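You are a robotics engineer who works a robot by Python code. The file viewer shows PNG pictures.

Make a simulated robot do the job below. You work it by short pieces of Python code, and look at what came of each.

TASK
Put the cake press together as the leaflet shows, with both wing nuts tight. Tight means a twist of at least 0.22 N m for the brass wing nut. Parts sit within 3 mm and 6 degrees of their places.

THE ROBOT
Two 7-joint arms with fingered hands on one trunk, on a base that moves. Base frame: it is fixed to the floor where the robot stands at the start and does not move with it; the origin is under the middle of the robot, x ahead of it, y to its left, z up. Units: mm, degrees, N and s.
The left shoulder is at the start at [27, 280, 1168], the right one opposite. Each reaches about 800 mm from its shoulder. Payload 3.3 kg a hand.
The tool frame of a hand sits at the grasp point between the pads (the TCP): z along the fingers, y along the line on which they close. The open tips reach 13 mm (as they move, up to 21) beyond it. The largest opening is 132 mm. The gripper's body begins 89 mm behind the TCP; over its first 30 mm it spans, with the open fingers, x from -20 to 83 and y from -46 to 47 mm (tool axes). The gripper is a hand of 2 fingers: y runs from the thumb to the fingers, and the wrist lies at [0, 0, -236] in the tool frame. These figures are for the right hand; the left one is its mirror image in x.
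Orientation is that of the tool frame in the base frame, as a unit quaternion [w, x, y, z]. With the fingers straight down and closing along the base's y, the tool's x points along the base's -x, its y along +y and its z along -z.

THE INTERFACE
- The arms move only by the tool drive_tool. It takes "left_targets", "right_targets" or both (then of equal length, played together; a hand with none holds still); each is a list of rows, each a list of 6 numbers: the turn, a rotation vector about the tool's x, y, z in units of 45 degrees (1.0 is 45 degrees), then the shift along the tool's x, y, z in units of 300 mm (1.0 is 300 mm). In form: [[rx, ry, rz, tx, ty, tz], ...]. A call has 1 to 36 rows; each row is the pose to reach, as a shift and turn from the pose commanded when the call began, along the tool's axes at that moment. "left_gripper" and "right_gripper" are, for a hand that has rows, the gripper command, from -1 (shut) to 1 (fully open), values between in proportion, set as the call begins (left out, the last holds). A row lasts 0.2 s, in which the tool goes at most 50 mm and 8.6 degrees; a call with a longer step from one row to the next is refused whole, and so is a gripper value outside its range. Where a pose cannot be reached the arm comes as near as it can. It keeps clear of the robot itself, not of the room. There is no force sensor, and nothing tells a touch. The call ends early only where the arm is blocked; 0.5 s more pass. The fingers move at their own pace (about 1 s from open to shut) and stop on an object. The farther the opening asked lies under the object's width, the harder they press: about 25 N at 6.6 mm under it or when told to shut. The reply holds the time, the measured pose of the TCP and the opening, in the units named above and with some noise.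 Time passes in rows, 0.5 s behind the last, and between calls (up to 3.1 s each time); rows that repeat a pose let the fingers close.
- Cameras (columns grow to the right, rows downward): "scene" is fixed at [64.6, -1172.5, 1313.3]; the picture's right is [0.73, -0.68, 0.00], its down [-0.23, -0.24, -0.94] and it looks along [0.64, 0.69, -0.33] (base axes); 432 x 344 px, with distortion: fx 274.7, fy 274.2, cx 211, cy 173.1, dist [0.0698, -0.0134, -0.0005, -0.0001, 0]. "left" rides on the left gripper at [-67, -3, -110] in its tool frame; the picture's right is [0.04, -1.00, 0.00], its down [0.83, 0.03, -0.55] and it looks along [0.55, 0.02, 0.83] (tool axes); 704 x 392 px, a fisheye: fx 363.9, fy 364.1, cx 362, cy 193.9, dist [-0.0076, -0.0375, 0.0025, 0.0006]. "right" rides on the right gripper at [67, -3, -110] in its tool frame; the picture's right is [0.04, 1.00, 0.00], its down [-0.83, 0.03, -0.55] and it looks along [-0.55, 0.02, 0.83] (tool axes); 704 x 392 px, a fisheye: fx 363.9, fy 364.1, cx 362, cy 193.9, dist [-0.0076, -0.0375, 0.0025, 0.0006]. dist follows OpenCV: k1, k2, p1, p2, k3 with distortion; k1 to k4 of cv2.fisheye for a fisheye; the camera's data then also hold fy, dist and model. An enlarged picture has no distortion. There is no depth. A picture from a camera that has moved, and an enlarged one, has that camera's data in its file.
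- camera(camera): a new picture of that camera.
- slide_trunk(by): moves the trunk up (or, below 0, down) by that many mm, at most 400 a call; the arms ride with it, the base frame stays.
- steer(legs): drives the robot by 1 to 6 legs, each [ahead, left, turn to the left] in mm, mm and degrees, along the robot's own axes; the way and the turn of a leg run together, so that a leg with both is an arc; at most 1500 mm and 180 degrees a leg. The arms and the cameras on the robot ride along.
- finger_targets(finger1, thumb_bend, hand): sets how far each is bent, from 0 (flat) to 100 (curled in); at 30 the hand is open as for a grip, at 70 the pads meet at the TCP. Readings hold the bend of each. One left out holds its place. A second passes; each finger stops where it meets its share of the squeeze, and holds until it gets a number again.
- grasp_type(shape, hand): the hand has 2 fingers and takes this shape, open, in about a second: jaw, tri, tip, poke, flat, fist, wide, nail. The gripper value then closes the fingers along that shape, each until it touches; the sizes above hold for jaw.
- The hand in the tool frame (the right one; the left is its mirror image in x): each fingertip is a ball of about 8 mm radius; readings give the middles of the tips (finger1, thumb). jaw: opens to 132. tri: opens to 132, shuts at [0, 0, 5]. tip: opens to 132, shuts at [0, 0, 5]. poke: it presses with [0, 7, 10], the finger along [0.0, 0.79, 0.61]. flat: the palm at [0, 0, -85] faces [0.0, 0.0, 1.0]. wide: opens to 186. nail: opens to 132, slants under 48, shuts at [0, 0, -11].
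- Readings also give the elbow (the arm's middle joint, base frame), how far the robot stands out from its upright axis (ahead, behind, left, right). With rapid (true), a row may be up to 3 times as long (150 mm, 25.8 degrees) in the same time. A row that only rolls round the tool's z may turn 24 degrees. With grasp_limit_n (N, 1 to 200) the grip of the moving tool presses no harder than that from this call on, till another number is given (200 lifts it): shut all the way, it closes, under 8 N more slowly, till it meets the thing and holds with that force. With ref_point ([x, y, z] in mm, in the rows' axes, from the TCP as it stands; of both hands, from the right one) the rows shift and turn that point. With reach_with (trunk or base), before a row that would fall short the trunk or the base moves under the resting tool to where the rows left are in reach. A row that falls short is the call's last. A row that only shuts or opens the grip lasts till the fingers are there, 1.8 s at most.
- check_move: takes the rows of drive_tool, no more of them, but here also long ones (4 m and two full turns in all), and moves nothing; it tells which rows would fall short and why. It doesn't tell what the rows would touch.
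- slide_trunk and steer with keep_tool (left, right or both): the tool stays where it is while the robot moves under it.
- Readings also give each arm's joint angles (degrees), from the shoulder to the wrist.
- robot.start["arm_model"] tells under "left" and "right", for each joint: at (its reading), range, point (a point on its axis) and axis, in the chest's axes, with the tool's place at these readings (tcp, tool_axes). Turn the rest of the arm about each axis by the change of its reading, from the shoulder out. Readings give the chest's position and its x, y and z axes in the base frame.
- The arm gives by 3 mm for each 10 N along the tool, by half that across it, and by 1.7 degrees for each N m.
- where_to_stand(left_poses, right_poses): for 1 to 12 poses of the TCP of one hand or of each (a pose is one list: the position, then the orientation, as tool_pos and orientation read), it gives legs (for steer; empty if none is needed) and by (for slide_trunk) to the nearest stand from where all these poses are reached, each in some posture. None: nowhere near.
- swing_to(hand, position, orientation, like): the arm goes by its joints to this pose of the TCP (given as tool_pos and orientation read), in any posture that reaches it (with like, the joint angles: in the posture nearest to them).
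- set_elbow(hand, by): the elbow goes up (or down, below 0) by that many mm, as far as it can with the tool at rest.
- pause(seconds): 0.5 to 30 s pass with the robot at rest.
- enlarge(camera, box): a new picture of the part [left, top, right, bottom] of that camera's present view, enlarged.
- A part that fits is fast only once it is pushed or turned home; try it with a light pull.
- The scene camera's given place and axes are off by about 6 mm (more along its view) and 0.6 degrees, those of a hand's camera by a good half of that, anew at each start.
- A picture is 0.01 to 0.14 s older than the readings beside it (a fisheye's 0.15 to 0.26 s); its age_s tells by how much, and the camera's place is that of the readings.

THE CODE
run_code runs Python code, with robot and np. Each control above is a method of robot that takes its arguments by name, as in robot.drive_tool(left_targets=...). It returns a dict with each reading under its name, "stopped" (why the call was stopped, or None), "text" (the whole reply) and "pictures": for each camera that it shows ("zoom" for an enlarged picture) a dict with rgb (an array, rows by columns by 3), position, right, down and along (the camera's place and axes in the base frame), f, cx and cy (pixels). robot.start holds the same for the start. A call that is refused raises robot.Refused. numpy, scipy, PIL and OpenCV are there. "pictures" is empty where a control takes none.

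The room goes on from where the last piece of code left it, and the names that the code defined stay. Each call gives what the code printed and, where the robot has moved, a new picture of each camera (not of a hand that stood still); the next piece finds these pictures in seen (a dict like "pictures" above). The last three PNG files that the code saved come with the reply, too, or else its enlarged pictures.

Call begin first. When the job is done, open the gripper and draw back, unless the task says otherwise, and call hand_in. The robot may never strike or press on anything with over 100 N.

Request:
begin()

```text
The code runs in /workdir/runs/start0.
clock: 0.0
left_tool_pos: [337.1, 78.0, 1155.9]
left_orientation: [0.0, 0.0, 1.0, 0.001]
left_width: 131.9
left_shape: jaw
left_bend: [30.0, 30.0]
left_fingertips: [[-0.1, 74.3, 5.8], [0.0, -74.6, 4.8]]
left_joint angles: [151.5, -3.2, -112.2, 78.0, -83.5, 63.0, -107.7]
left_elbow: [183.4, 237.0, 1411.7]
right_tool_pos: [308.4, -271.2, 1120.3]
right_orientation: [0.0, 0.0, 1.0, 0.0]
right_width: 131.9
right_shape: jaw
right_bend: [30.0, 30.0]
right_fingertips: [[-0.4, 73.5, 4.5], [0.4, -74.1, 5.4]]
right_joint angles: [-22.8, 146.4, 61.5, 113.4, -82.6, 52.1, 69.3]
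right_elbow: [145.5, -417.9, 1394.1]
trunk travel left (down, up): [-449.0, 312.0]
robot x, y, heading: [-1.2, -0.6, -0.2]
stands out: [429.0, 304.0, 336.0, 492.0]
chest position: [9.5, -1.8, 1168.4]
chest axes: [[0.9993, 0.0, -0.0366], [0.0, 1.0, 0.0011], [0.0366, -0.0011, 0.9993]]
at 0 s; pictures: scene, right, left
```

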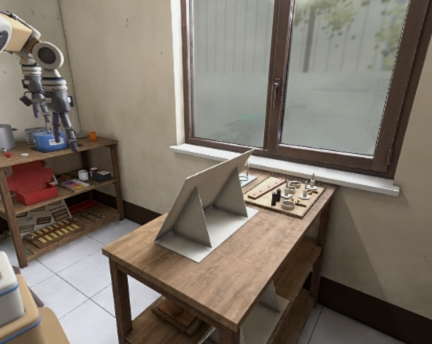

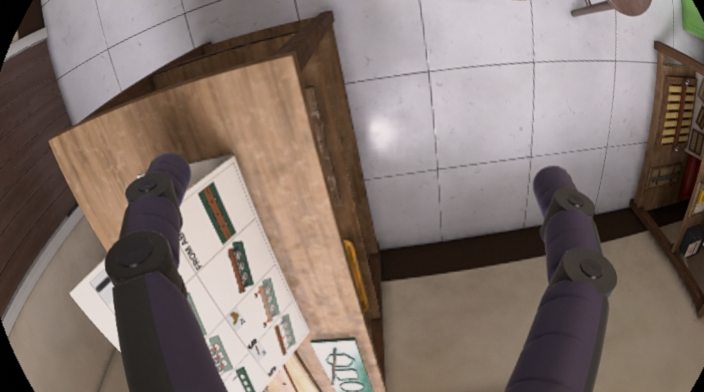

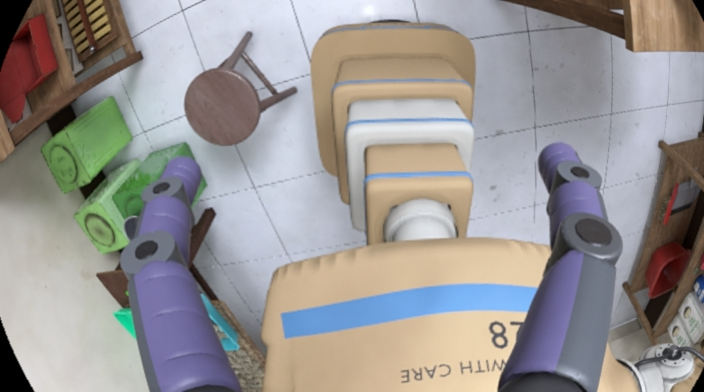

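```python
print(robot.start.keys())
print(robot.start['arm_model'])
for k,v in robot.start['pictures'].items():
    print(k,{a:(b if a!='rgb' else b.shape) for a,b in v.items()})
r=robot.enlarge(camera='scene',box=[230,155,340,235])
print(r['text'])
r=robot.enlarge(camera='right',box=[100,130,400,392])
```

```text
dict_keys(['stopped', 'text', 'clock', 'left_tool_pos', 'left_orientation', 'left_width', 'left_shape', 'left_bend', 'left_fingertips', 'left_joint angles', 'left_elbow', 'right_tool_pos', 'right_orientation', 'right_width', 'right_shape', 'right_bend', 'right_fingertips', 'right_joint angles', 'right_elbow', 'trunk travel left (down, up)', 'robot x, y, heading', 'stands out', 'chest position', 'chest axes', 'pictures', 'arm_model'])
{'left': {'at': [151.52, -3.21, -112.15, 77.96, -83.54, 62.99, -107.68], 'range': [[-66.0, 170.0], [-23.0, 147.0], [-147.0, 147.0], [2.0, 144.0], [-84.0, 84.0], [-115.0, 115.0], [-172.0, 172.0]], 'point': [[16.5, 215.5, 0.6], [16.5, 281.5, 0.5], [57.8, 276.7, 77.3], [163.0, 239.4, 250.2], [253.4, 61.9, 269.0], [314.7, 81.0, 239.1], [316.7, 81.0, 184.1]], 'axis': [[0.0, -1.0, 0.0011], [-0.8804, 0.0006, 0.4742], [-0.4734, 0.0549, -0.8791], [0.8255, 0.3759, -0.421], [-0.3989, -0.1393, -0.9064], [-0.304, 0.9526, -0.0126], [-0.0376, 0.0012, 0.9993]], 'slides': [False, False, False, False, False, False, False], 'tcp': [323.6, 80.8, 2.9], 'tool_axes': [[-0.9993, -0.0006, -0.0376], [-0.0005, 1.0, -0.0012], [0.0376, -0.0012, -0.9993]]}, 'right': {'at': [-22.8, 146.44, 61.51, 113.4, -82.58, 52.14, 69.33], 'range': [[-66.0, 170.0], [-23.0, 147.0], [-147.0, 147.0], [2.0, 144.0], [-84.0, 84.0], [-115.0, 115.0], [-172.0, 172.0]], 'point': [[16.5, -212.8, 1.1], [16.5, -278.9, 1.2], [44.5, -327.1, 68.4], [127.6, -418.9, 232.8], [231.7, -248.5, 243.3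], [285.6, -268.3, 201.9], [287.8, -268.3, 146.9]], 'axis': [[0.0, -1.0, 0.0011], [-0.923, 0.0005, 0.3847], [0.3205, -0.552, 0.7698], [-0.7098, 0.3982, 0.5811], [0.5433, -0.2157, 0.8114], [0.353, 0.9355, 0.0123], [0.0385, -0.0014, -0.9993]], 'slides': [False, False, False, False, False, False, False], 'tcp': [294.7, -268.6, -34.3], 'tool_axes': [[-0.9993, 0.0002, -0.0385], [0.0003, 1.0, -0.0014], [0.0385, -0.0014, -0.9993]]}}
scene {'position': array([   64.6, -1172.5,  1313.3]), 'right': array([ 0.7307, -0.6827,  0.    ]), 'down': array([-0.227 , -0.2429, -0.9431]), 'along': array([ 0.6439,  0.6891, -0.3324]), 'f': 274.7, 'cx': 211.0, 'cy': 173.1, 'fy': 274.2, 'dist': array([ 0.0698, -0.0134, -0.0005, -0.0001,  0.    ]), 'model': 'radial', 'age_s': 0.049, 'rgb': (344, 432, 3)}
right {'position': array([ 239.7, -274. , 1230.8]), 'right': array([-0.0416,  0.9992, -0.    ]), 'down': array([0.8332, 0.0347, 0.5517]), 'along': array([ 0.5513,  0.0229, -0.834 ]), 'f': 363.9, 'cx': 362.0, 'cy': 193.9, 'fy': 364.1, 'dist': array([-0.0076, -0.0375,  0.0025,  0.0006]), 'model': 'fisheye', 'age_s': 0.223, 'rgb': (392, 704, 3)}
left {'position': array([ 404.2,   74.3, 1267.1]), 'right': array([-3.910e-02, -9.993e-01,  7.000e-04]), 'down': array([-0.832 ,  0.033 ,  0.5537]), 'along': array([-0.5533,  0.0211, -0.8327]), 'f': 363.9, 'cx': 362.0, 'cy': 193.9, 'fy': 364.1, 'dist': array([-0.0076, -0.0375,  0.0025,  0.0006]), 'model': 'fisheye', 'age_s': 0.169, 'rgb': (392, 704, 3)}
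3.99 times; it has an f, cx and cy of its own
at 0 s; pictures: 002_zoom.png, 003_zoom.png
```

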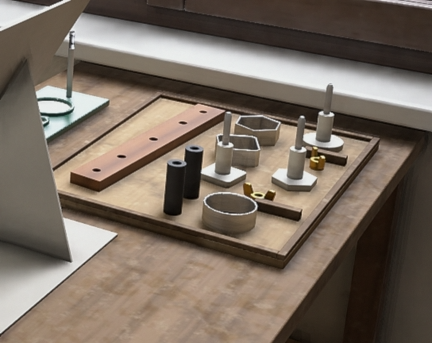

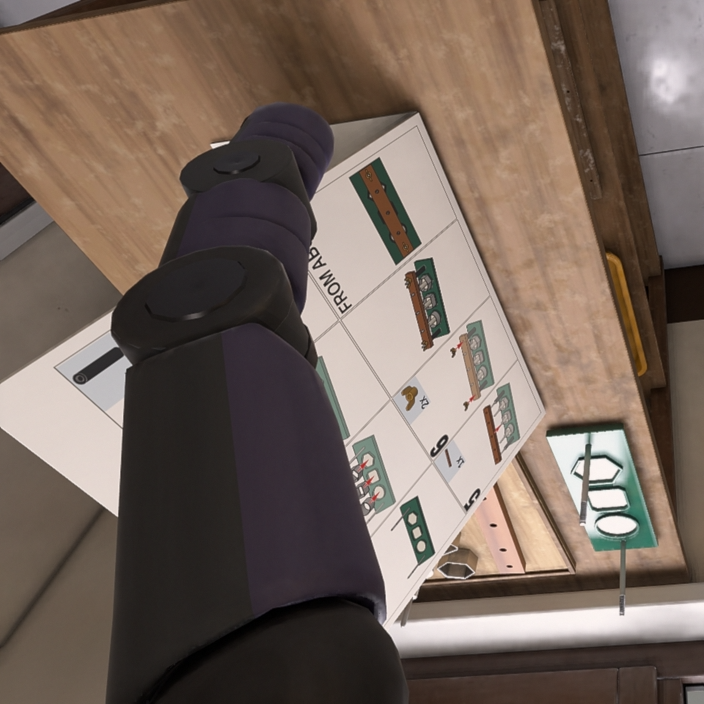

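```python
import cv2, numpy as np
from PIL import Image
from scipy.spatial.transform import Rotation as Rot
np.set_printoptions(precision=2,suppress=True,linewidth=150)
def ray(p,u,v):
    fx=p['f'];fy=p.get('fy',fx)
    K=np.array([[fx,0,p['cx']],[0,fy,p['cy']],[0,0,1.]])
    pt=np.array([[[u,v]]],float)
    m=p.get('model')
    if m=='fisheye':
        xd=(u-p['cx'])/fx; yd=(v-p['cy'])/fy; td=np.hypot(xd,yd); k=p['dist']; t=td
        for i in range(20):
            f=t*(1+k[0]*t**2+k[1]*t**4+k[2]*t**6+k[3]*t**8)-td
            df=1+3*k[0]*t**2+5*k[1]*t**4+7*k[2]*t**6+9*k[3]*t**8
            t-=f/df
        s=np.sin(t)/td if td>1e-9 else 1
        c=np.array([xd*s,yd*s,np.cos(t)])
    elif m=='radial' and p.get('dist') is not None:
        x,y=cv2.undistortPoints(pt,K,np.array(p['dist'],float))[0,0]; c=np.array([x,y,1])
    else:
        c=np.array([(u-p['cx'])/fx,(v-p['cy'])/fy,1])
    d=c[0]*np.array(p['right'])+c[1]*np.array(p['down'])+c[2]*np.array(p['along'])
    return np.array(p['position'],float), d/np.linalg.norm(d)
def proj(p,P):
    P=np.atleast_2d(np.array(P,float))-np.array(p['position'])
    c=np.stack([P@np.array(p['right']),P@np.array(p['down']),P@np.array(p['along'])],1)
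    fx=p['f'];fy=p.get('fy',fx);m=p.get('model')
    if m=='fisheye':
        r=np.hypot(c[:,0],c[:,1]);t=np.arctan2(r,c[:,2]);k=p['dist']
        td=t*(1+k[0]*t**2+k[1]*t**4+k[2]*t**6+k[3]*t**8)
        x=c[:,0]/np.maximum(r,1e-9)*td;y=c[:,1]/np.maximum(r,1e-9)*td
    else:
        x=c[:,0]/c[:,2];y=c[:,1]/c[:,2]
        if m=='radial':
            k=p['dist'];r2=x*x+y*y;s=1+k[0]*r2+k[1]*r2**2+k[4]*r2**3
            x,y=x*s+2*k[2]*x*y+k[3]*(r2+2*x*x),y*s+k[2]*(r2+2*y*y)+2*k[3]*x*y
    return np.stack([fx*x+p['cx'],fy*y+p['cy']],1)
def onz(p,u,v,z):
    o,d=ray(p,u,v); return o+d*(z-o[2])/d[2]
def tri(*obs):
    A=np.zeros((3,3));b=np.zeros(3);R=[ray(*o) for o in obs]
    for o,d in R:
        M=np.eye(3)-np.outer(d,d);A+=M;b+=M@o
    P=np.linalg.solve(A,b)
    return P,[round(float(np.linalg.norm(np.cross(P-o,d))),2) for o,d in R]
S0=robot.start['pictures']
print(tri((S0['scene'],103,249),(S0['right'],293,56)))
print(tri((S0['scene'],236,331),(S0['right'],50,139)))
for z in (700,750,800):
    print(z,[onz(S0['scene'],u,v,z) for u,v in [(103,249),(236,331),(335,187)]])
```

```text
(array([ 337.66, -358.21,  771.92]), [1.22, 1.22])
(array([ 438.78, -860.99,  766.82]), [5.83, 5.83])
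700 [array([ 375.42, -249.78,  700.  ]), array([ 476.72, -824.11,  700.  ]), array([1612.15, -570.3 ,  700.  ])]
750 [array([ 350.08, -325.  ,  750.  ]), array([ 443.12, -852.51,  750.  ]), array([1485.98, -619.4 ,  750.  ])]
800 [array([ 324.74, -400.23,  800.  ]), array([ 409.52, -880.91,  800.  ]), array([1359.82, -668.49,  800.  ])]
at 0 s; pictures: none, as the robot has not moved
```

```python
zr=r['pictures']['zoom']
print({a:(b if a!='rgb' else b.shape) for a,b in zr.items()})
for n,(u,v) in dict(b1=(548,428),b2=(622,423),b3=(656,547),b4=(594,549),tcorner=(692,583),leaf1=(418,113),leaf2=(545,413),tray=(574,571)).items():
    print(n,onz(zr,u,v,772))
for u,v in [(245,203),(302,217),(324,188),(268,177)]:
    print(onz(S0['scene'],u,v,775))
for u,v in [(382,280),(630,232),(600,170)]:
    print('floor',onz(S0['right'],u,v,0))
for u,v in [(382,250),(630,208),(700,310),(655,45)]:
    print('floor',onz(S0['right'],u,v,0))
for u,v in [(125,218),(160,228),(22,265),(320,305),(430,343)]:
    print('floor s',onz(S0['scene'],u,v,0))
Image.fromarray(S0['scene']['rgb']).resize((1296,1032),Image.LANCZOS).save('a.png')
```

```text
{'position': array([ 239.7, -274. , 1230.8]), 'right': array([-0.04,  1.  , -0.  ]), 'down': array([0.83, 0.03, 0.55]), 'along': array([ 0.55,  0.02, -0.83]), 'f': 589.3, 'cx': 634.6, 'cy': 177.5, 'age_s': 0.223, 'rgb': (704, 704, 3)}
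b1 [ 937.36 -357.56  772.  ]
b2 [ 922.62 -261.86  772.  ]
b3 [1247.6  -197.91  772.  ]
b4 [1258.28 -296.71  772.  ]
tcorner [1371.2  -128.49  772.  ]
leaf1 [ 483.57 -452.6   772.  ]
leaf2 [ 905.69 -360.11  772.  ]
tray [1335.38 -329.85  772.  ]
[ 942.4  -456.99  775.  ]
[1011.18 -696.49  775.  ]
[1369.67 -612.92  775.  ]
[1297.29 -325.03  775.  ]
floor [1556.99 -120.63    0.  ]
floor [1247.51 1279.43    0.  ]
floor [876.41 846.54   0.  ]
floor [1355.93 -136.28    0.  ]
floor [1083.59 1178.73    0.  ]
floor [2390.66 3436.86    0.  ]
floor [230.16 993.04   0.  ]
floor s [1092.65 1157.6     0.  ]
floor s [1234.89  762.91    0.  ]
floor s [ 237.64 1017.64    0.  ]
floor s [1453.51 -647.38    0.  ]
floor s [ 1637.61 -1130.17     0.  ]
at 0 s; pictures: a.png
```

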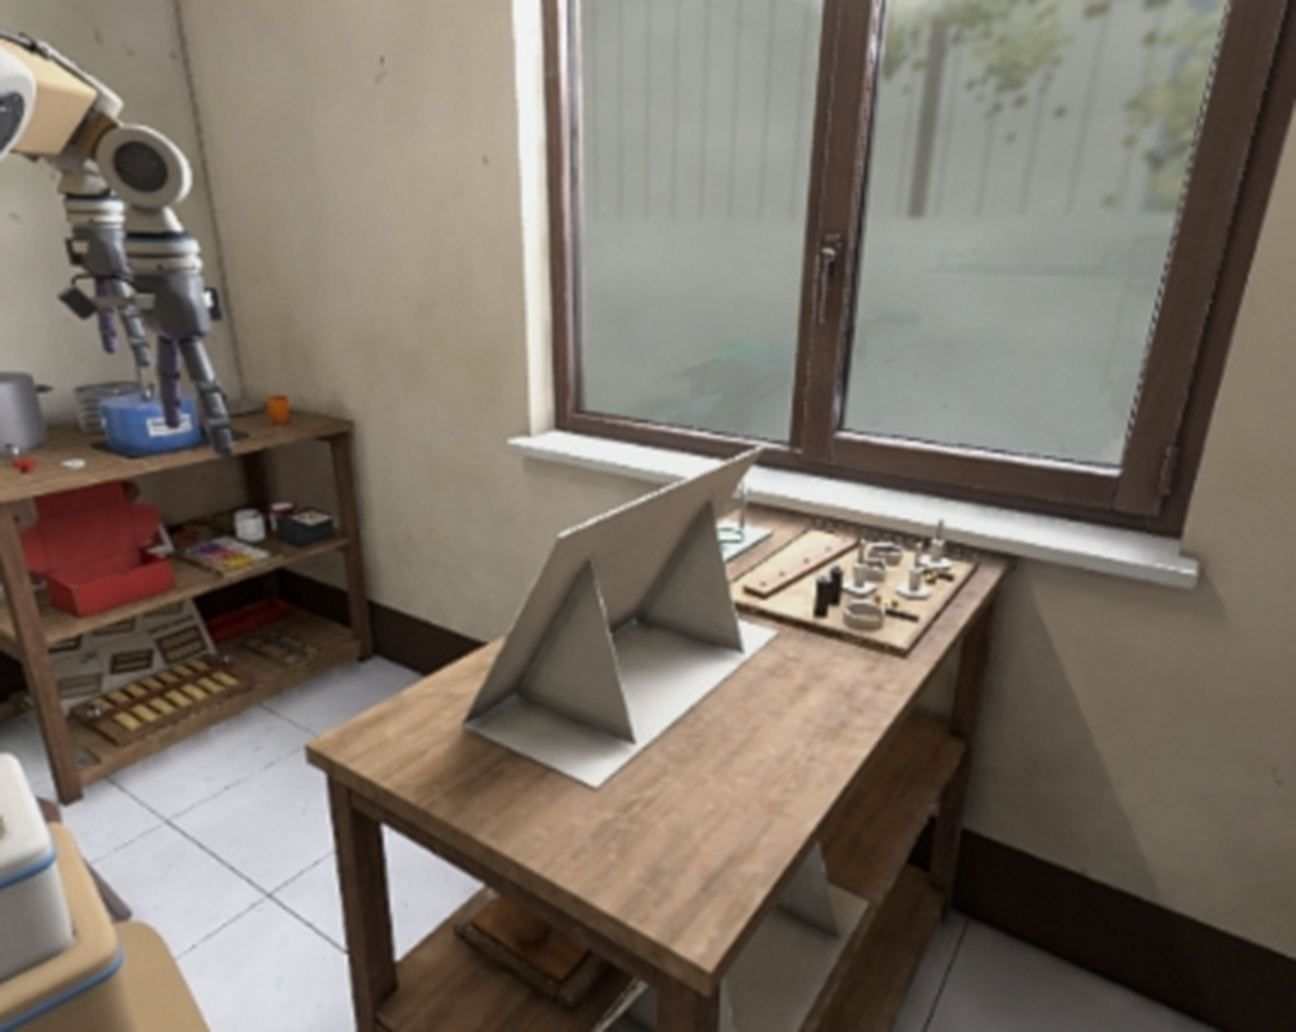

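```python
print(tri((S0['scene'],186.5,177.5),(S0['right'],70,293)))
TH=np.radians(12.0); T0=np.array([338,-358.]);U=np.array([np.cos(TH),np.sin(TH)]);V=np.array([-np.sin(TH),np.cos(TH)])
def W(u,v,z=None):
    p=T0+u*U+v*V
    return p if z is None else np.array([p[0],p[1],z])
def T(P):
    P=np.array(P,float);q=P[...,:2]-T0
    return np.concatenate([(q@U)[...,None],(q@V)[...,None],P[...,2:]],-1)
g=W(430,520);print(g)
r=robot.steer(legs=[[g[0],g[1],0],[0,0,-78]])
print(r['text'])
```

```text
(array([ 510.12, -595.28, 1045.23]), [0.98, 0.98])
[650.49 240.04]
clock: 8.3
left_tool_pos: [792.3, -76.8, 1156.9]
left_orientation: [0.0, 0.634, 0.773, 0.002]
left_width: 131.9
left_shape: jaw
left_bend: [30.0, 30.0]
left_fingertips: [[-0.1, 74.3, 5.8], [0.0, -74.6, 4.8]]
left_joint angles: [151.6, -3.4, -112.4, 77.8, -83.6, 63.2, -108.0]
left_elbow: [915.1, 105.1, 1411.1]
right_tool_pos: [444.4, -115.2, 1119.8]
right_orientation: [0.0, 0.635, 0.773, 0.001]
right_width: 131.9
right_shape: jaw
right_bend: [30.0, 30.0]
right_fingertips: [[-0.4, 73.5, 4.5], [0.4, -74.1, 5.4]]
right_joint angles: [-22.8, 146.4, 61.5, 113.4, -82.5, 52.2, 69.3]
right_elbow: [267.3, 13.1, 1395.1]
trunk travel left (down, up): [-449.0, 312.0]
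robot x, y, heading: [645.6, 238.9, -78.9]
stands out: [429.0, 301.0, 336.0, 492.0]
chest position: [649.6, 227.4, 1166.7]
chest axes: [[0.1953, -0.9801, -0.0364], [0.9807, 0.1953, 0.0015], [0.0057, -0.036, 0.9993]]
at 8 s; pictures: scene, right, left
```

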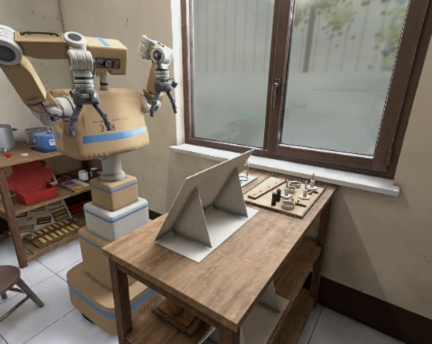

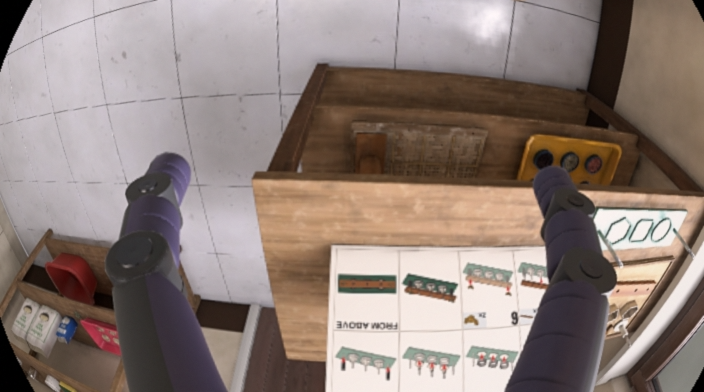

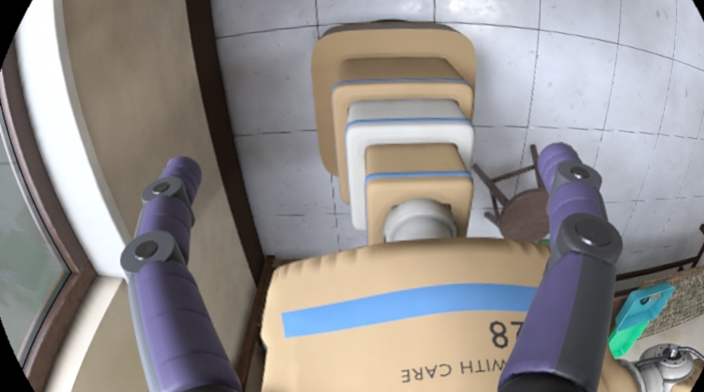

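```python
last=r
def q2R(q): return Rot.from_quat([q[1],q[2],q[3],q[0]]).as_matrix()
def R2q(R):
    q=Rot.from_matrix(R).as_quat(); return [float(q[3]),float(q[0]),float(q[1]),float(q[2])]
def upd(r):
    global last
    if 'left_tool_pos' in r: last=r
    if r.get('stopped'): print('STOPPED:',r['stopped'])
    return r
def pose(h): return np.array(last[h+'_tool_pos'],float), q2R(last[h+'_orientation'])
RT=np.array([[U[0],V[0],0],[U[1],V[1],0],[0,0,1]])   # table->base
def ori(h,yaw=0,tilt=0,roll=0):
    # yaw 0: camera on the robot's side of the hand, fingers close along u. tilt>0: fingers lean away from camera side
    if h=='right': R0=np.array([[0,1,0],[1,0,0],[0,0,-1.]])  # x=+v,y=+u,z=down
    else: R0=np.array([[0,-1,0],[-1,0,0],[0,0,-1.]])        # x=-v,y=-u
    return RT@Rot.from_euler('z',yaw,degrees=True).as_matrix()@Rot.from_euler('y',roll,degrees=True).as_matrix()@Rot.from_euler('x',-tilt,degrees=True).as_matrix()@R0
def rows_for(p0,R0,way,step=40,astep=7):
    rows=[];pa,Ra=p0,R0
    for w in way:
        pb,Rb=np.array(w[0],float),w[1]
        st=w[2] if len(w)>2 else step
        rv=Rot.from_matrix(Ra.T@Rb).as_rotvec()
        n=max(1,int(np.ceil(max(np.linalg.norm(pb-pa)/st,np.degrees(np.linalg.norm(rv))/astep)-1e-6)))
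        for i in range(1,n+1):
            p=pa+(pb-pa)*i/n;R=Ra@Rot.from_rotvec(rv*i/n).as_matrix()
            rows.append(list(map(float,np.concatenate([np.degrees(Rot.from_matrix(R0.T@R).as_rotvec())/45,R0.T@(p-p0)/300]))))
        pa,Ra=pb,Rb
    return rows
def st(h=None):
    for k in ([h] if h else ['left','right']):
        p,R=pose(k)
        print(k,'T',T(p),'z-axis',RT.T@R[:,2],'y-axis',RT.T@R[:,1],'w',last[k+'_width'],'j',last[k+'_joint angles'],'elb',T(last[k+'_elbow']))
def chk(h,p,R):
    p0,R0=pose(h)
    rows=rows_for(p0,R0,[(p,R)],step=100,astep=20)
    return robot.check_move(**{h+'_targets':rows})['text']
print(RT.T@ori('right',0,28),RT.T@ori('left',0,28),RT.T@pose('right')[1])
print(chk('right',W(340,-20,1000),ori('right',0,28)))
print(chk('right',W(340,20,1030),ori('right',0,25)))
```

```text
[[ 0.    1.    0.  ]
 [ 0.88 -0.   -0.47]
 [-0.47  0.   -0.88]] [[-0.   -1.    0.  ]
 [-0.88  0.   -0.47]
 [ 0.47  0.   -0.88]] [[ 0.01  1.    0.  ]
 [ 1.   -0.01  0.  ]
 [ 0.    0.   -1.  ]]
right hand would fall short: row 1, 2, 3, 4 (row 1: joint 2, 5 at its end (1 is at the shoulder); short by 52.0 mm and 5.0 degrees; another posture of the arm reaches the last pose; with reach_with the robot looks for a place from which the rows are in reach)
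right fingertips at the last pose, as now bent (base frame): [[748.0, -292.0, 997.0], [603.0, -323.0, 997.0]]
right hand would fall short: row 1, 2, 3 (row 1: joint 2, 5 at its end (1 is at the shoulder); short by 72.0 mm and 6.0 degrees; another posture of the arm reaches the last pose; with reach_with the robot looks for a place from which the rows are in reach)
right fingertips at the last pose, as now bent (base frame): [[739.0, -253.0, 1027.0], [594.0, -284.0, 1027.0]]
at 8 s; pictures: scene
```

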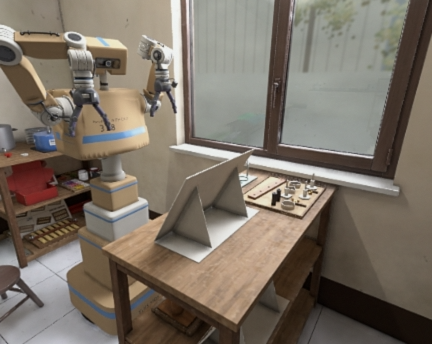

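```python
from scipy.optimize import least_squares
AM=robot.start['arm_model']
def chest(rr=None):
    rr=rr or last
    return np.array(rr['chest position'],float),np.array(rr['chest axes'],float).T
def fk(h,q,full=False):
    m=AM[h];R=np.eye(3);t=np.zeros(3);pts=[]
    for i in range(7):
        a=np.array(m['axis'][i]);a=a/np.linalg.norm(a);p=np.array(m['point'][i])
        pts.append(R@p+t)
        Ri=Rot.from_rotvec(a*np.radians(q[i]-m['at'][i])).as_matrix()
        t=R@(p-Ri@p)+t;R=R@Ri
    out=(R@np.array(m['tcp'])+t, R@np.array(m['tool_axes']).T)
    return out+(np.array(pts),) if full else out
for h in ('left','right'):
    c,C=chest();p,R,pts=fk(h,last[h+'_joint angles'],True)
    print(h,c+C@p,pose(h)[0],np.degrees(Rot.from_matrix((C@R).T@pose(h)[1]).magnitude()),c+C@pts[3],last[h+'_elbow'])
    p,R,pts=fk(h,[0,0,0,0,0,0,0],True);print(p,R,pts)
for a,b in [(robot.start,robot.start)]:
    m=AM['right'];print(np.array(m['tcp']),chest(a)[1].T@(np.array(a['right_tool_pos'])-chest(a)[0]),np.array(a['right_tool_pos'])-chest(a)[0])
```

```text
left [ 792.27  -74.06 1157.95] [ 792.3  -76.8 1156.9] 0.17603428726027529 [ 916.68  105.52 1411.19] [915.1, 105.1, 1411.1]
[  18.85  280.61 -795.88] [[-0.  1.  0.]
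 [ 1.  0. -0.]
 [-0.  0. -1.]] [[  16.5   215.5     0.6 ]
 [  16.49  281.5     0.55]
 [  16.8   281.41  -86.78]
 [  45.66  281.19 -290.55]
 [  17.89  281.02 -488.69]
 [  18.09  281.01 -559.51]
 [  18.3   280.88 -614.55]]
right [ 443.79 -112.48 1121.27] [ 444.4 -115.2 1119.8] 0.19443578918542545 [ 264.85   12.15 1393.97] [267.3, 13.1, 1395.1]
[  18.81 -279.77 -795.08] [[ 0.  1.  0.]
 [ 1. -0. -0.]
 [-0.  0. -1.]] [[  16.5  -212.8     1.1 ]
 [  16.49 -278.9     1.2 ]
 [  16.77 -278.99  -86.11]
 [  45.68 -279.19 -289.89]
 [  17.95 -279.46 -487.91]
 [  18.19 -279.52 -558.7 ]
 [  18.31 -279.68 -613.74]]
[ 294.7 -268.6  -34.3] [ 300.45 -269.45  -36.83] [ 298.9 -269.4  -48.1]
at 8 s; pictures: none, as the robot has not moved
```

```python
def rod(a,th):
    K=np.array([[0,-a[2],a[1]],[a[2],0,-a[0]],[-a[1],a[0],0]]);return np.eye(3)+np.sin(th)*K+(1-np.cos(th))*K@K
AX={h:np.array(AM[h]['axis'])/np.linalg.norm(AM[h]['axis'],axis=1)[:,None] for h in AM}
PT={h:np.array(AM[h]['point']) for h in AM}
def fkj(h,q):
    m=AM[h];R=np.eye(3);t=np.zeros(3);pts=[];axs=[]
    for i in range(7):
        a=AX[h][i];p=PT[h][i]
        pts.append(R@p+t);axs.append(R@a)
        Ri=rod(a,np.radians(q[i]-m['at'][i]))
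        t=R@(p-Ri@p)+t;R=R@Ri
    P=R@np.array(m['tcp'])+t;pts=np.array(pts);axs=np.array(axs)
    J=np.vstack([np.cross(axs,P-pts).T,axs.T*200])*np.pi/180
    return P,R@np.array(m['tool_axes']).T,pts,J
def ik1(h,p,R,q0,it=60,center=True):
    rg=np.array(AM[h]['range']);q=np.array(q0,float);mid=rg.mean(1);half=(rg[:,1]-rg[:,0])/2
    for k in range(it):
        P,Rr,pts,J=fkj(h,q)
        e=np.concatenate([p-P,Rot.from_matrix(R@Rr.T).as_rotvec()*200])
        Jp=J.T@np.linalg.inv(J@J.T+np.eye(6)*0.02)
        dq=Jp@e
        if center and k<it-8:
            x=(q-mid)/half; dq+=(np.eye(7)-Jp@J)@(-15*x**3)
        m=np.abs(dq).max()
        if m>15: dq*=15/m
        q=np.clip(q+dq,rg[:,0],rg[:,1])
    P,Rr,pts,J=fkj(h,q)
    e=np.linalg.norm(np.concatenate([p-P,Rot.from_matrix(R@Rr.T).as_rotvec()*200]))
    return q,e,np.minimum(q-rg[:,0],rg[:,1]-q).min(),pts
def iks(h,pw,Rw,n=14,ch=None,show=True):
    c,C=ch or chest();p=C.T@(pw-c);R=C.T@Rw
    rg=np.array(AM[h]['range']);out=[];rs=np.random.RandomState(0)
    for k in range(n):
        q0=last[h+'_joint angles'] if k==0 else rg[:,0]+(0.1+0.8*rs.rand(7))*(rg[:,1]-rg[:,0])
        q,e,m,pts=ik1(h,p,R,q0)
        if e<1.5 and not any(np.abs(q-o[0]).max()<15 for o in out): out.append((q,m,c+C@pts[3]))
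    out.sort(key=lambda o:-o[1])
    if show:
        for q,m,el in out: print(h,np.round(q),'margin %.0f'%m,'elbow T',np.round(T(el)))
    return out
iks('right',W(340,-20,1000),ori('right',0,28));print()
iks('right',W(300,20,1030),ori('right',0,25));print()
iks('left',W(700,100,1050),ori('left',0,15));print()
print(robot.where_to_stand(left_poses=[list(W(900,-420,800))+R2q(ori('left')),list(W(600,-80,800))+R2q(ori('left')),list(W(900,-80,900))+R2q(ori('left'))])['text'])
```

```text
right [ 116.    1. -106.   73.  -74.    1.   73.] margin 10 elbow T [ 168.  226. 1280.]
right [  58.  -11.  -32.   85.   17. -115.  -73.] margin 0 elbow T [ 212.  244. 1030.]

right [ 125.    9. -108.   89.  -73.    9.   79.] margin 11 elbow T [ 123.  247. 1320.]

left [ 136.   38. -111.  111.  -80.   20.   71.] margin 4 elbow T [ 864.  303. 1332.]

legs: [[225.0, 300.0, 0.0], [0.0, 0.0, -60.0]]
by: -300.0
at 8 s; pictures: scene
```

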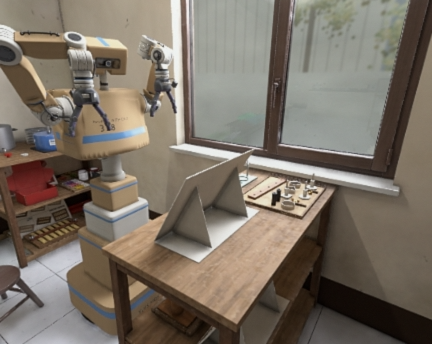

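```python
def swing(h,p,R,like=None):
    kw=dict(hand=h,position=[float(x) for x in p],orientation=R2q(R))
    if like is not None: kw['like']=[float(x) for x in like]
    r=upd(robot.swing_to(**kw));return r
def go(h,way,grip=None,step=40,astep=7,hold=0,**kw):
    if isinstance(way,tuple): way=[way]
    p0,R0=pose(h)
    rows=rows_for(p0,R0,way,step,astep)
    rows+= [rows[-1]]*hold
    assert len(rows)<=36,len(rows)
    a={h+'_targets':rows}
    if grip is not None: a[h+'_gripper']=float(grip)
    r=upd(robot.drive_tool(**a,**kw))
    p,R=pose(h);e=p-way[-1][0];ea=np.degrees(Rot.from_matrix(R.T@way[-1][1]).magnitude())
    if np.linalg.norm(e)>2.5 or ea>1.2: print('off by',RT.T@e,'ang %.1f'%ea, [l for l in r['text'].split('\n') if 'short' in l or 'block' in l])
    return r
o=iks('right',W(330,10,1020),ori('right',0,27))
r=swing('right',W(330,10,1020),ori('right',0,27),o[0][0]);st('right')
upd(robot.grasp_type(shape='wide',hand='right'))
def cam(c):
    return robot.camera(camera=c)['pictures'][c]
def zoom(c,box,name=None,rot=False):
    z=robot.enlarge(camera=c,box=[int(round(b)) for b in box])['pictures']['zoom']
    if name:
        im=Image.fromarray(z['rgb']); (im.rotate(180) if rot else im).save(name)
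    return z
p=cam('right');Image.fromarray(p['rgb']).rotate(180).resize((1408,784),Image.LANCZOS).save('a.png')
```

```text
right [ 123.    4. -107.   84.  -73.    5.   80.] margin 11 elbow T [ 151.  239. 1309.]
Traceback (most recent call last):
  File "code8", line 19, in <module>
    r=swing('right',W(330,10,1020),ori('right',0,27),o[0][0]);st('right')
  File "code8", line 5, in swing
    r=upd(robot.swing_to(**kw));return r
          ~~~~~~~~~~~~~~^^^^^^
Refused: it found no way there; nothing moved
at 8 s; pictures: scene
```

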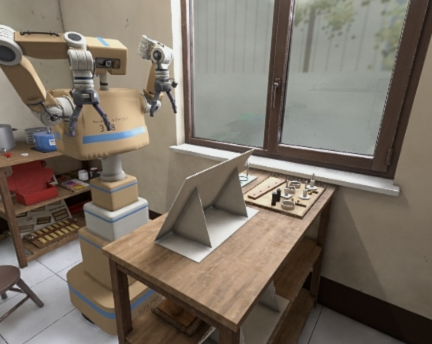

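```python
def go(h,way,grip=None,step=40,astep=7,hold=0,**kw):
    if isinstance(way,tuple): way=[way]
    p0,R0=pose(h)
    rows=rows_for(p0,R0,way,step,astep)
    rows+= [rows[-1]]*hold
    assert len(rows)<=36,len(rows)
    a={h+'_targets':rows}
    if grip is not None: a[h+'_gripper']=float(grip)
    r=upd(robot.drive_tool(**a,**kw))
    p,R=pose(h);e=p-way[-1][0];ea=np.degrees(Rot.from_matrix(R.T@way[-1][1]).magnitude())
    if np.linalg.norm(e)>2.5 or ea>1.2: print('off by',RT.T@e,'ang %.1f'%ea, [l for l in r['text'].split('\n') if 'short' in l or 'block' in l])
    return r
def cam(c):
    return robot.camera(camera=c)['pictures'][c]
def zoom(c,box,name=None,rot=False):
    z=robot.enlarge(camera=c,box=[int(round(b)) for b in box])['pictures']['zoom']
    if name:
        im=Image.fromarray(z['rgb']); (im.rotate(180) if rot else im).save(name)
    return z
st()
for P,t in [((160,150,1130),25),((160,100,1150),25),((250,100,1150),20),((100,100,1100),25),((160,50,1100),25)]:
    print(P,t,chk('right',W(*P),ori('right',0,t)).split('\n')[0])
for P,t in [((160,150,1130),25),((160,100,1100),25),((250,100,1100),20)]:
    iks('right',W(*P),ori('right',0,t),n=25);print()
```

```text
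left T [ 502.84  180.6  1156.9 ] z-axis [ 0.  0. -1.] y-axis [ 1.   -0.01  0.  ] w 131.9 j [151.6, -3.4, -112.4, 77.8, -83.6, 63.2, -108.0] elb [ 660.77  332.99 1411.1 ]
right T [ 154.56  215.37 1119.8 ] z-axis [ 0.  0. -1.] y-axis [ 1.   -0.01  0.  ] w 131.9 j [-22.8, 146.4, 61.5, 113.4, -82.5, 52.2, 69.3] elb [   8.    377.69 1395.1 ]
(160, 150, 1130) 25 every row is in reach
(160, 100, 1150) 25 every row is in reach
(250, 100, 1150) 20 right hand would fall short: row 1, 2 (row 1: joint 2, 5 at its end (1 is at the shoulder); short by 66.0 mm and 8.0 degrees; another posture of the arm reaches the last pose; with reach_with the robot looks for a place from which the rows are in reach)
(100, 100, 1100) 25 every row is in reach
(160, 50, 1100) 25 every row is in reach
right [ 151.   41. -103.  124.  -83.   26.   81.] margin 1 elbow T [ -23.  368. 1367.]
right [-10. 147.  48. 125. -59.  30.  84.] margin 0 elbow T [   4.  425. 1412.]

right [ 142.   38. -106.  115.  -81.   17.   75.] margin 3 elbow T [ -14.  333. 1350.]

right [ 142.   20. -108.  105.  -76.   25.   83.] margin 8 elbow T [  69.  307. 1377.]
at 8 s; pictures: scene
```

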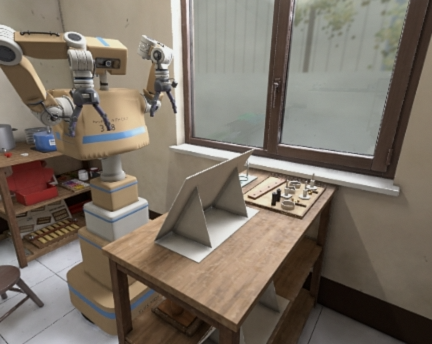

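```python
go('right',(W(150,70,1080),ori('right',0,24)))
upd(robot.steer(legs=[[0,160,0]]))
upd(robot.grasp_type(shape='wide',hand='right'))
st();print(T(last['robot x, y, heading'][:2]+[0]),last['robot x, y, heading'],last['stands out'])
p=cam('right');Image.fromarray(p['rgb']).rotate(180).resize((1408,784),Image.LANCZOS).save('a.png')
```

```text
left T [ 661.01  178.77 1156.1 ] z-axis [ 0.  0. -1.] y-axis [ 1.   -0.01  0.  ] w 131.9 j [151.8, -3.5, -112.5, 77.6, -83.7, 63.4, -108.1] elb [ 821.81  331.17 1410.4 ]
right T [ 307.84   69.82 1082.  ] z-axis [-0.   -0.41 -0.91] y-axis [ 1. -0. -0.] w 185.7 j [-33.5, 145.1, 58.1, 110.4, -68.8, 18.4, 71.5] elb [ 154.66  338.03 1367.3 ]
[588.24 518.43   0.  ] [805.6, 271.4, -78.8] [459.0, 301.0, 336.0, 500.0]
at 13 s; pictures: scene, right, left, a.png
```

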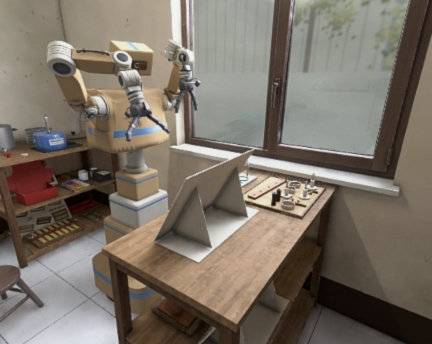

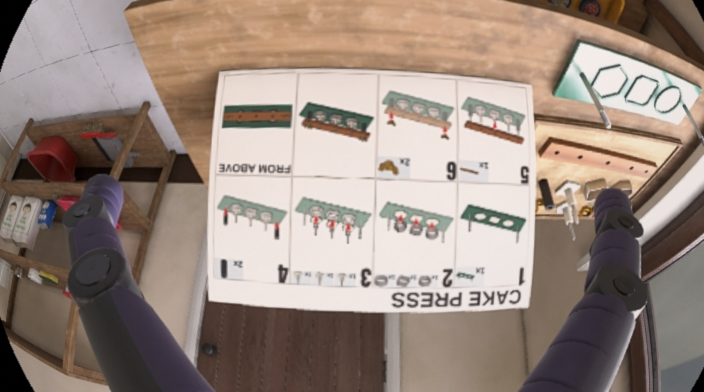

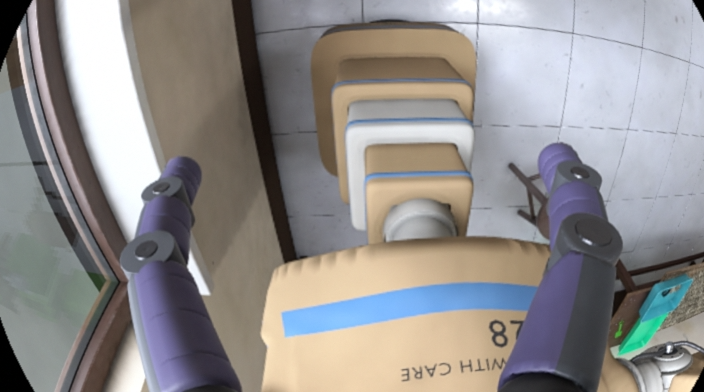

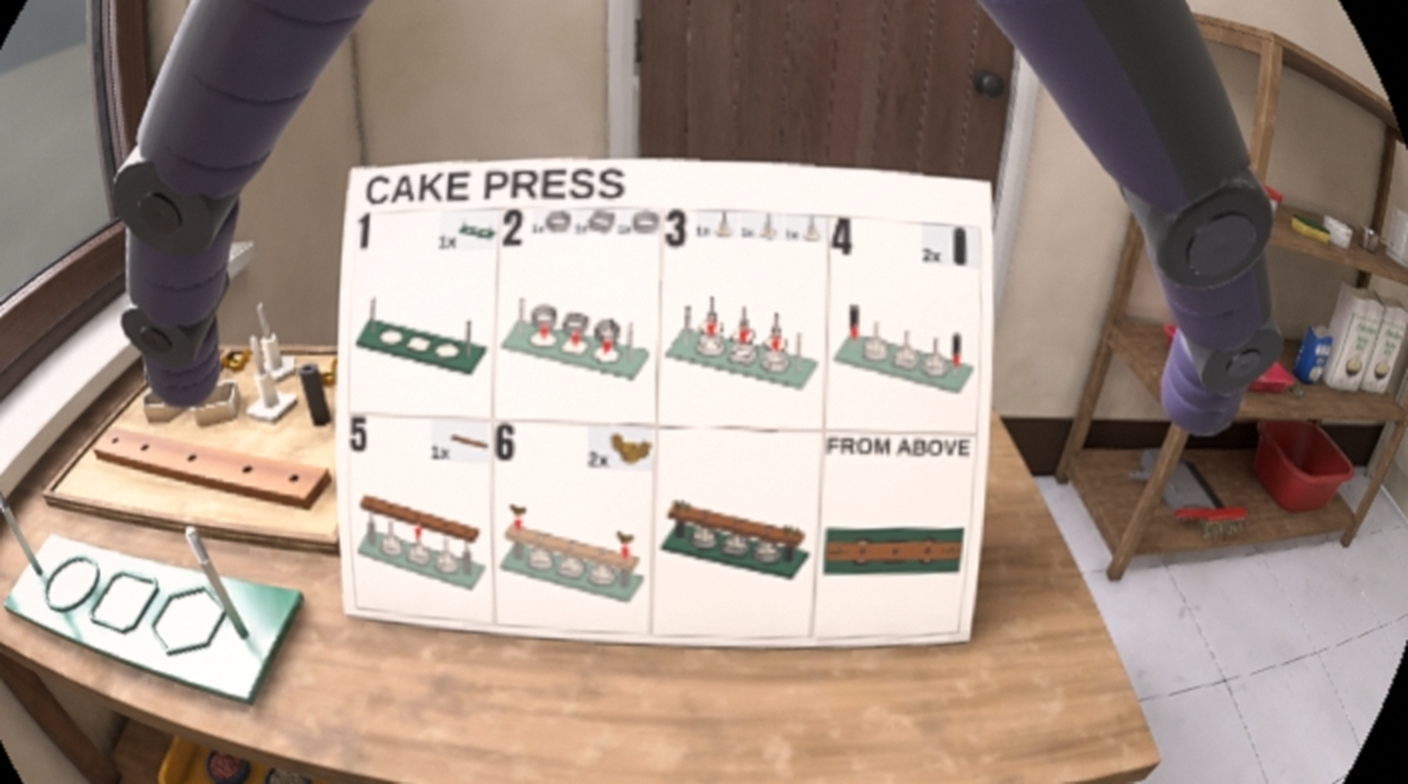

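```python
def panels(boxes,name,c='right',rot=True):
    ims=[zoom(c,b)['rgb'] for b in boxes]
    ims=[i[::-1,::-1] if rot else i for i in ims]
    H=max(i.shape[0] for i in ims)
    Image.fromarray(np.hstack([np.pad(i,((0,H-i.shape[0]),(0,0),(0,0))) for i in ims])).save(name)
panels([[440,178,555,293],[360,178,475,293]],'a.png')
panels([[275,178,390,293],[195,178,310,293]],'b.png')
panels([[440,70,555,185],[360,70,475,185]],'c.png')
```

```text
at 13 s; pictures: a.png, b.png, c.png
```

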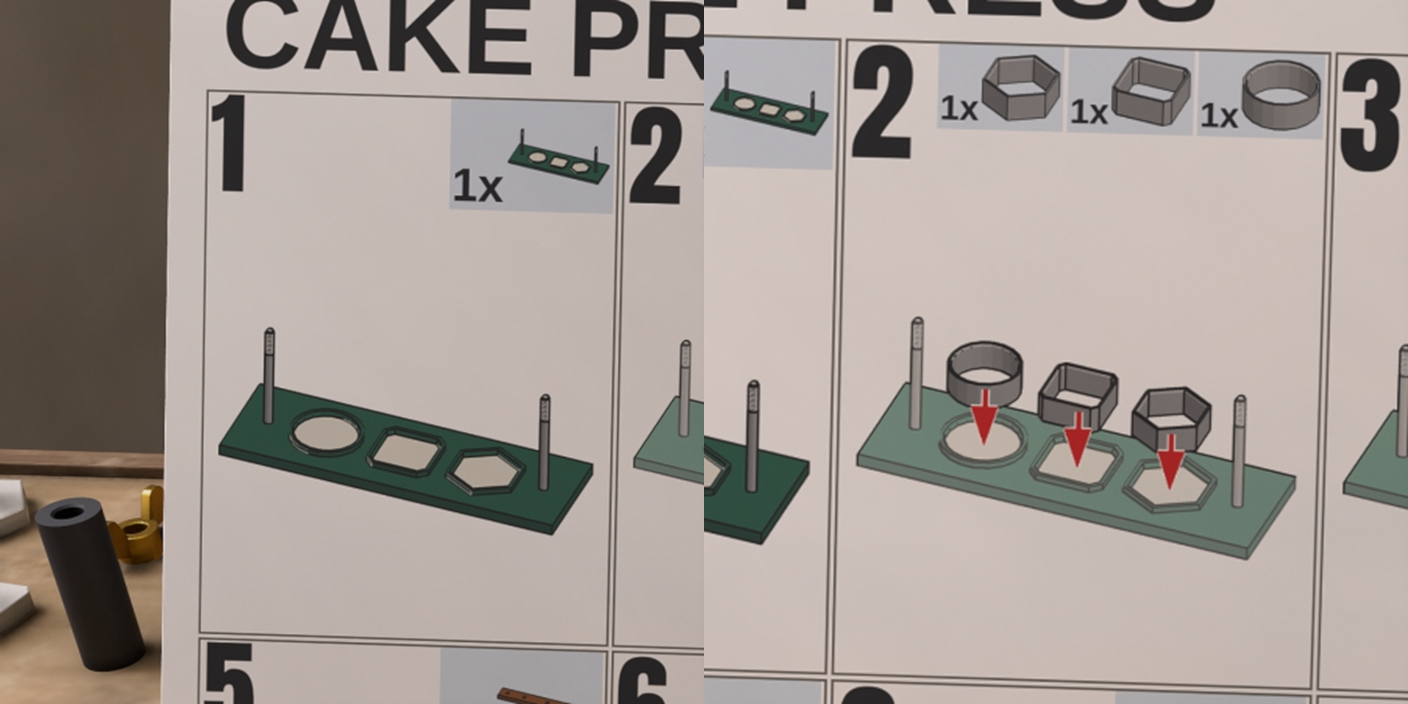

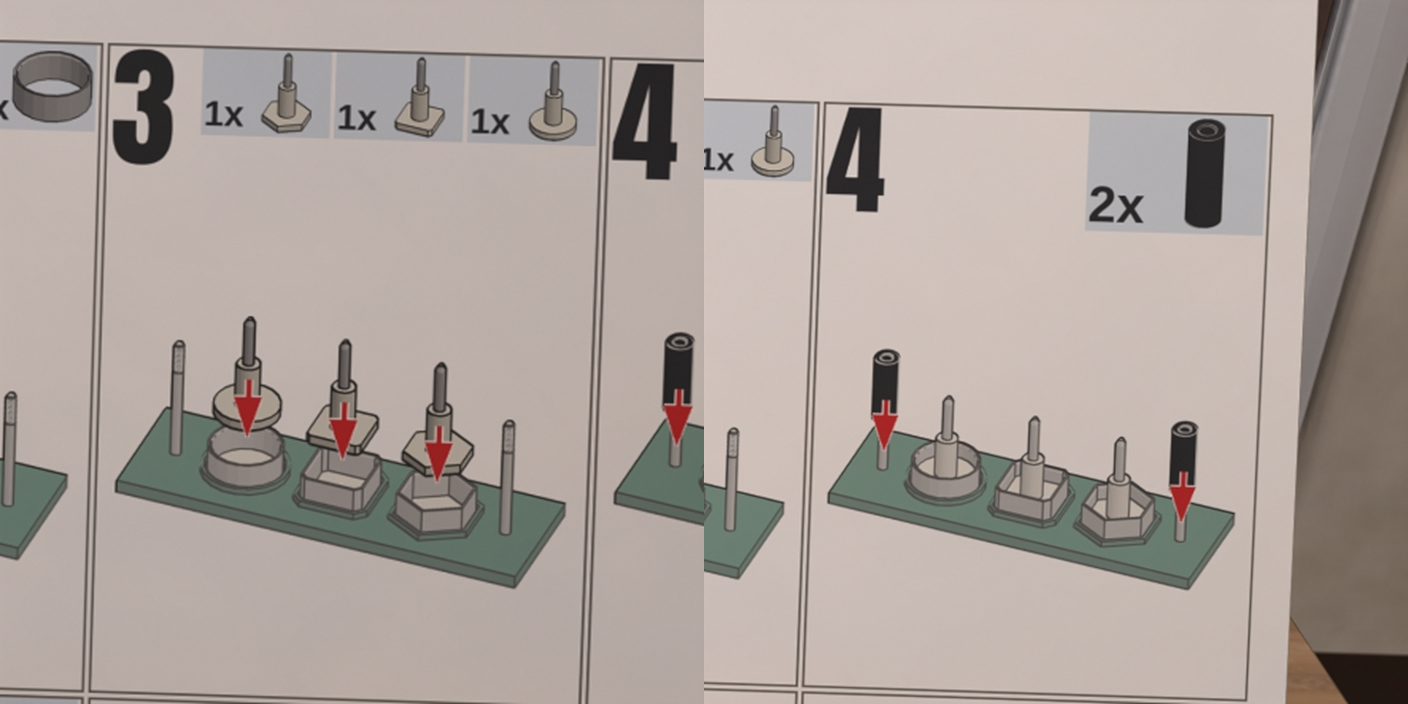

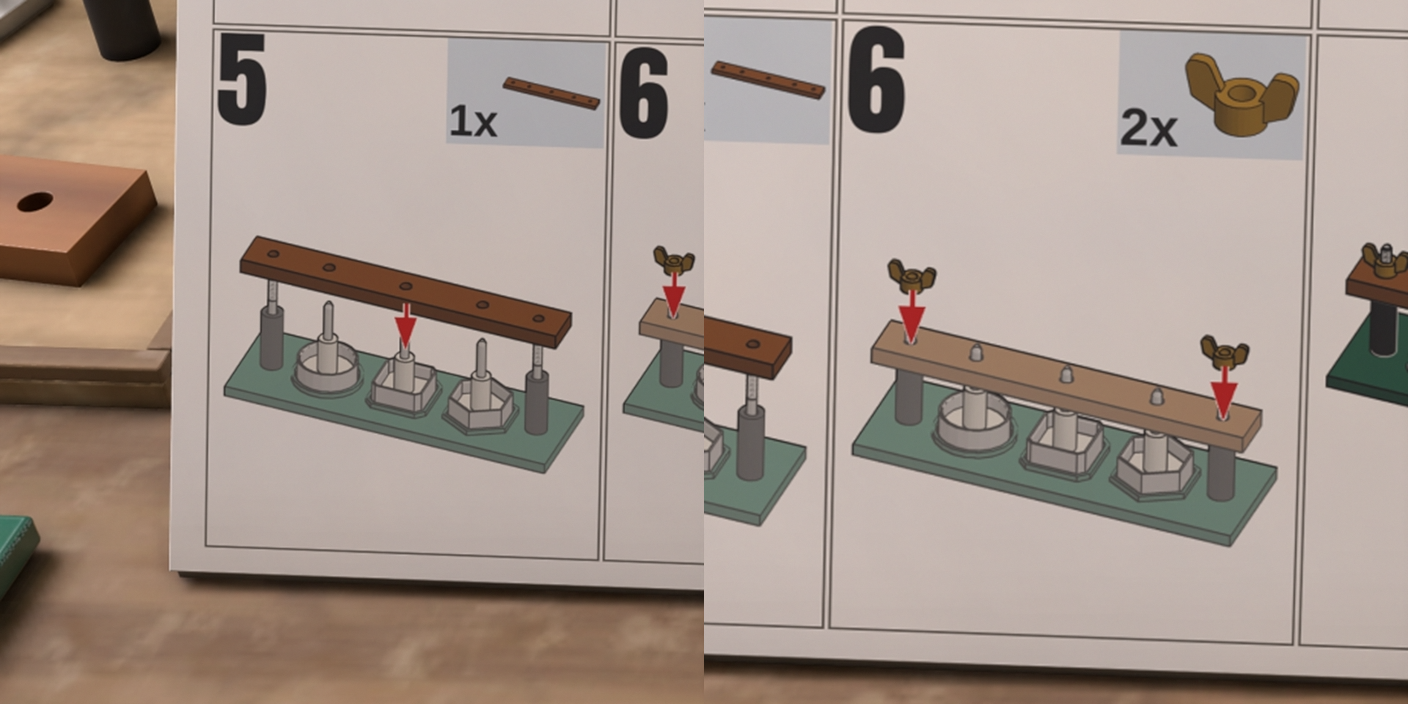

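```python
panels([[280,70,395,185],[200,70,315,185]],'a.png')
panels([[550,20,704,150],[520,110,680,250]],'b.png')
```

```text
at 13 s; pictures: a.png, b.png
```

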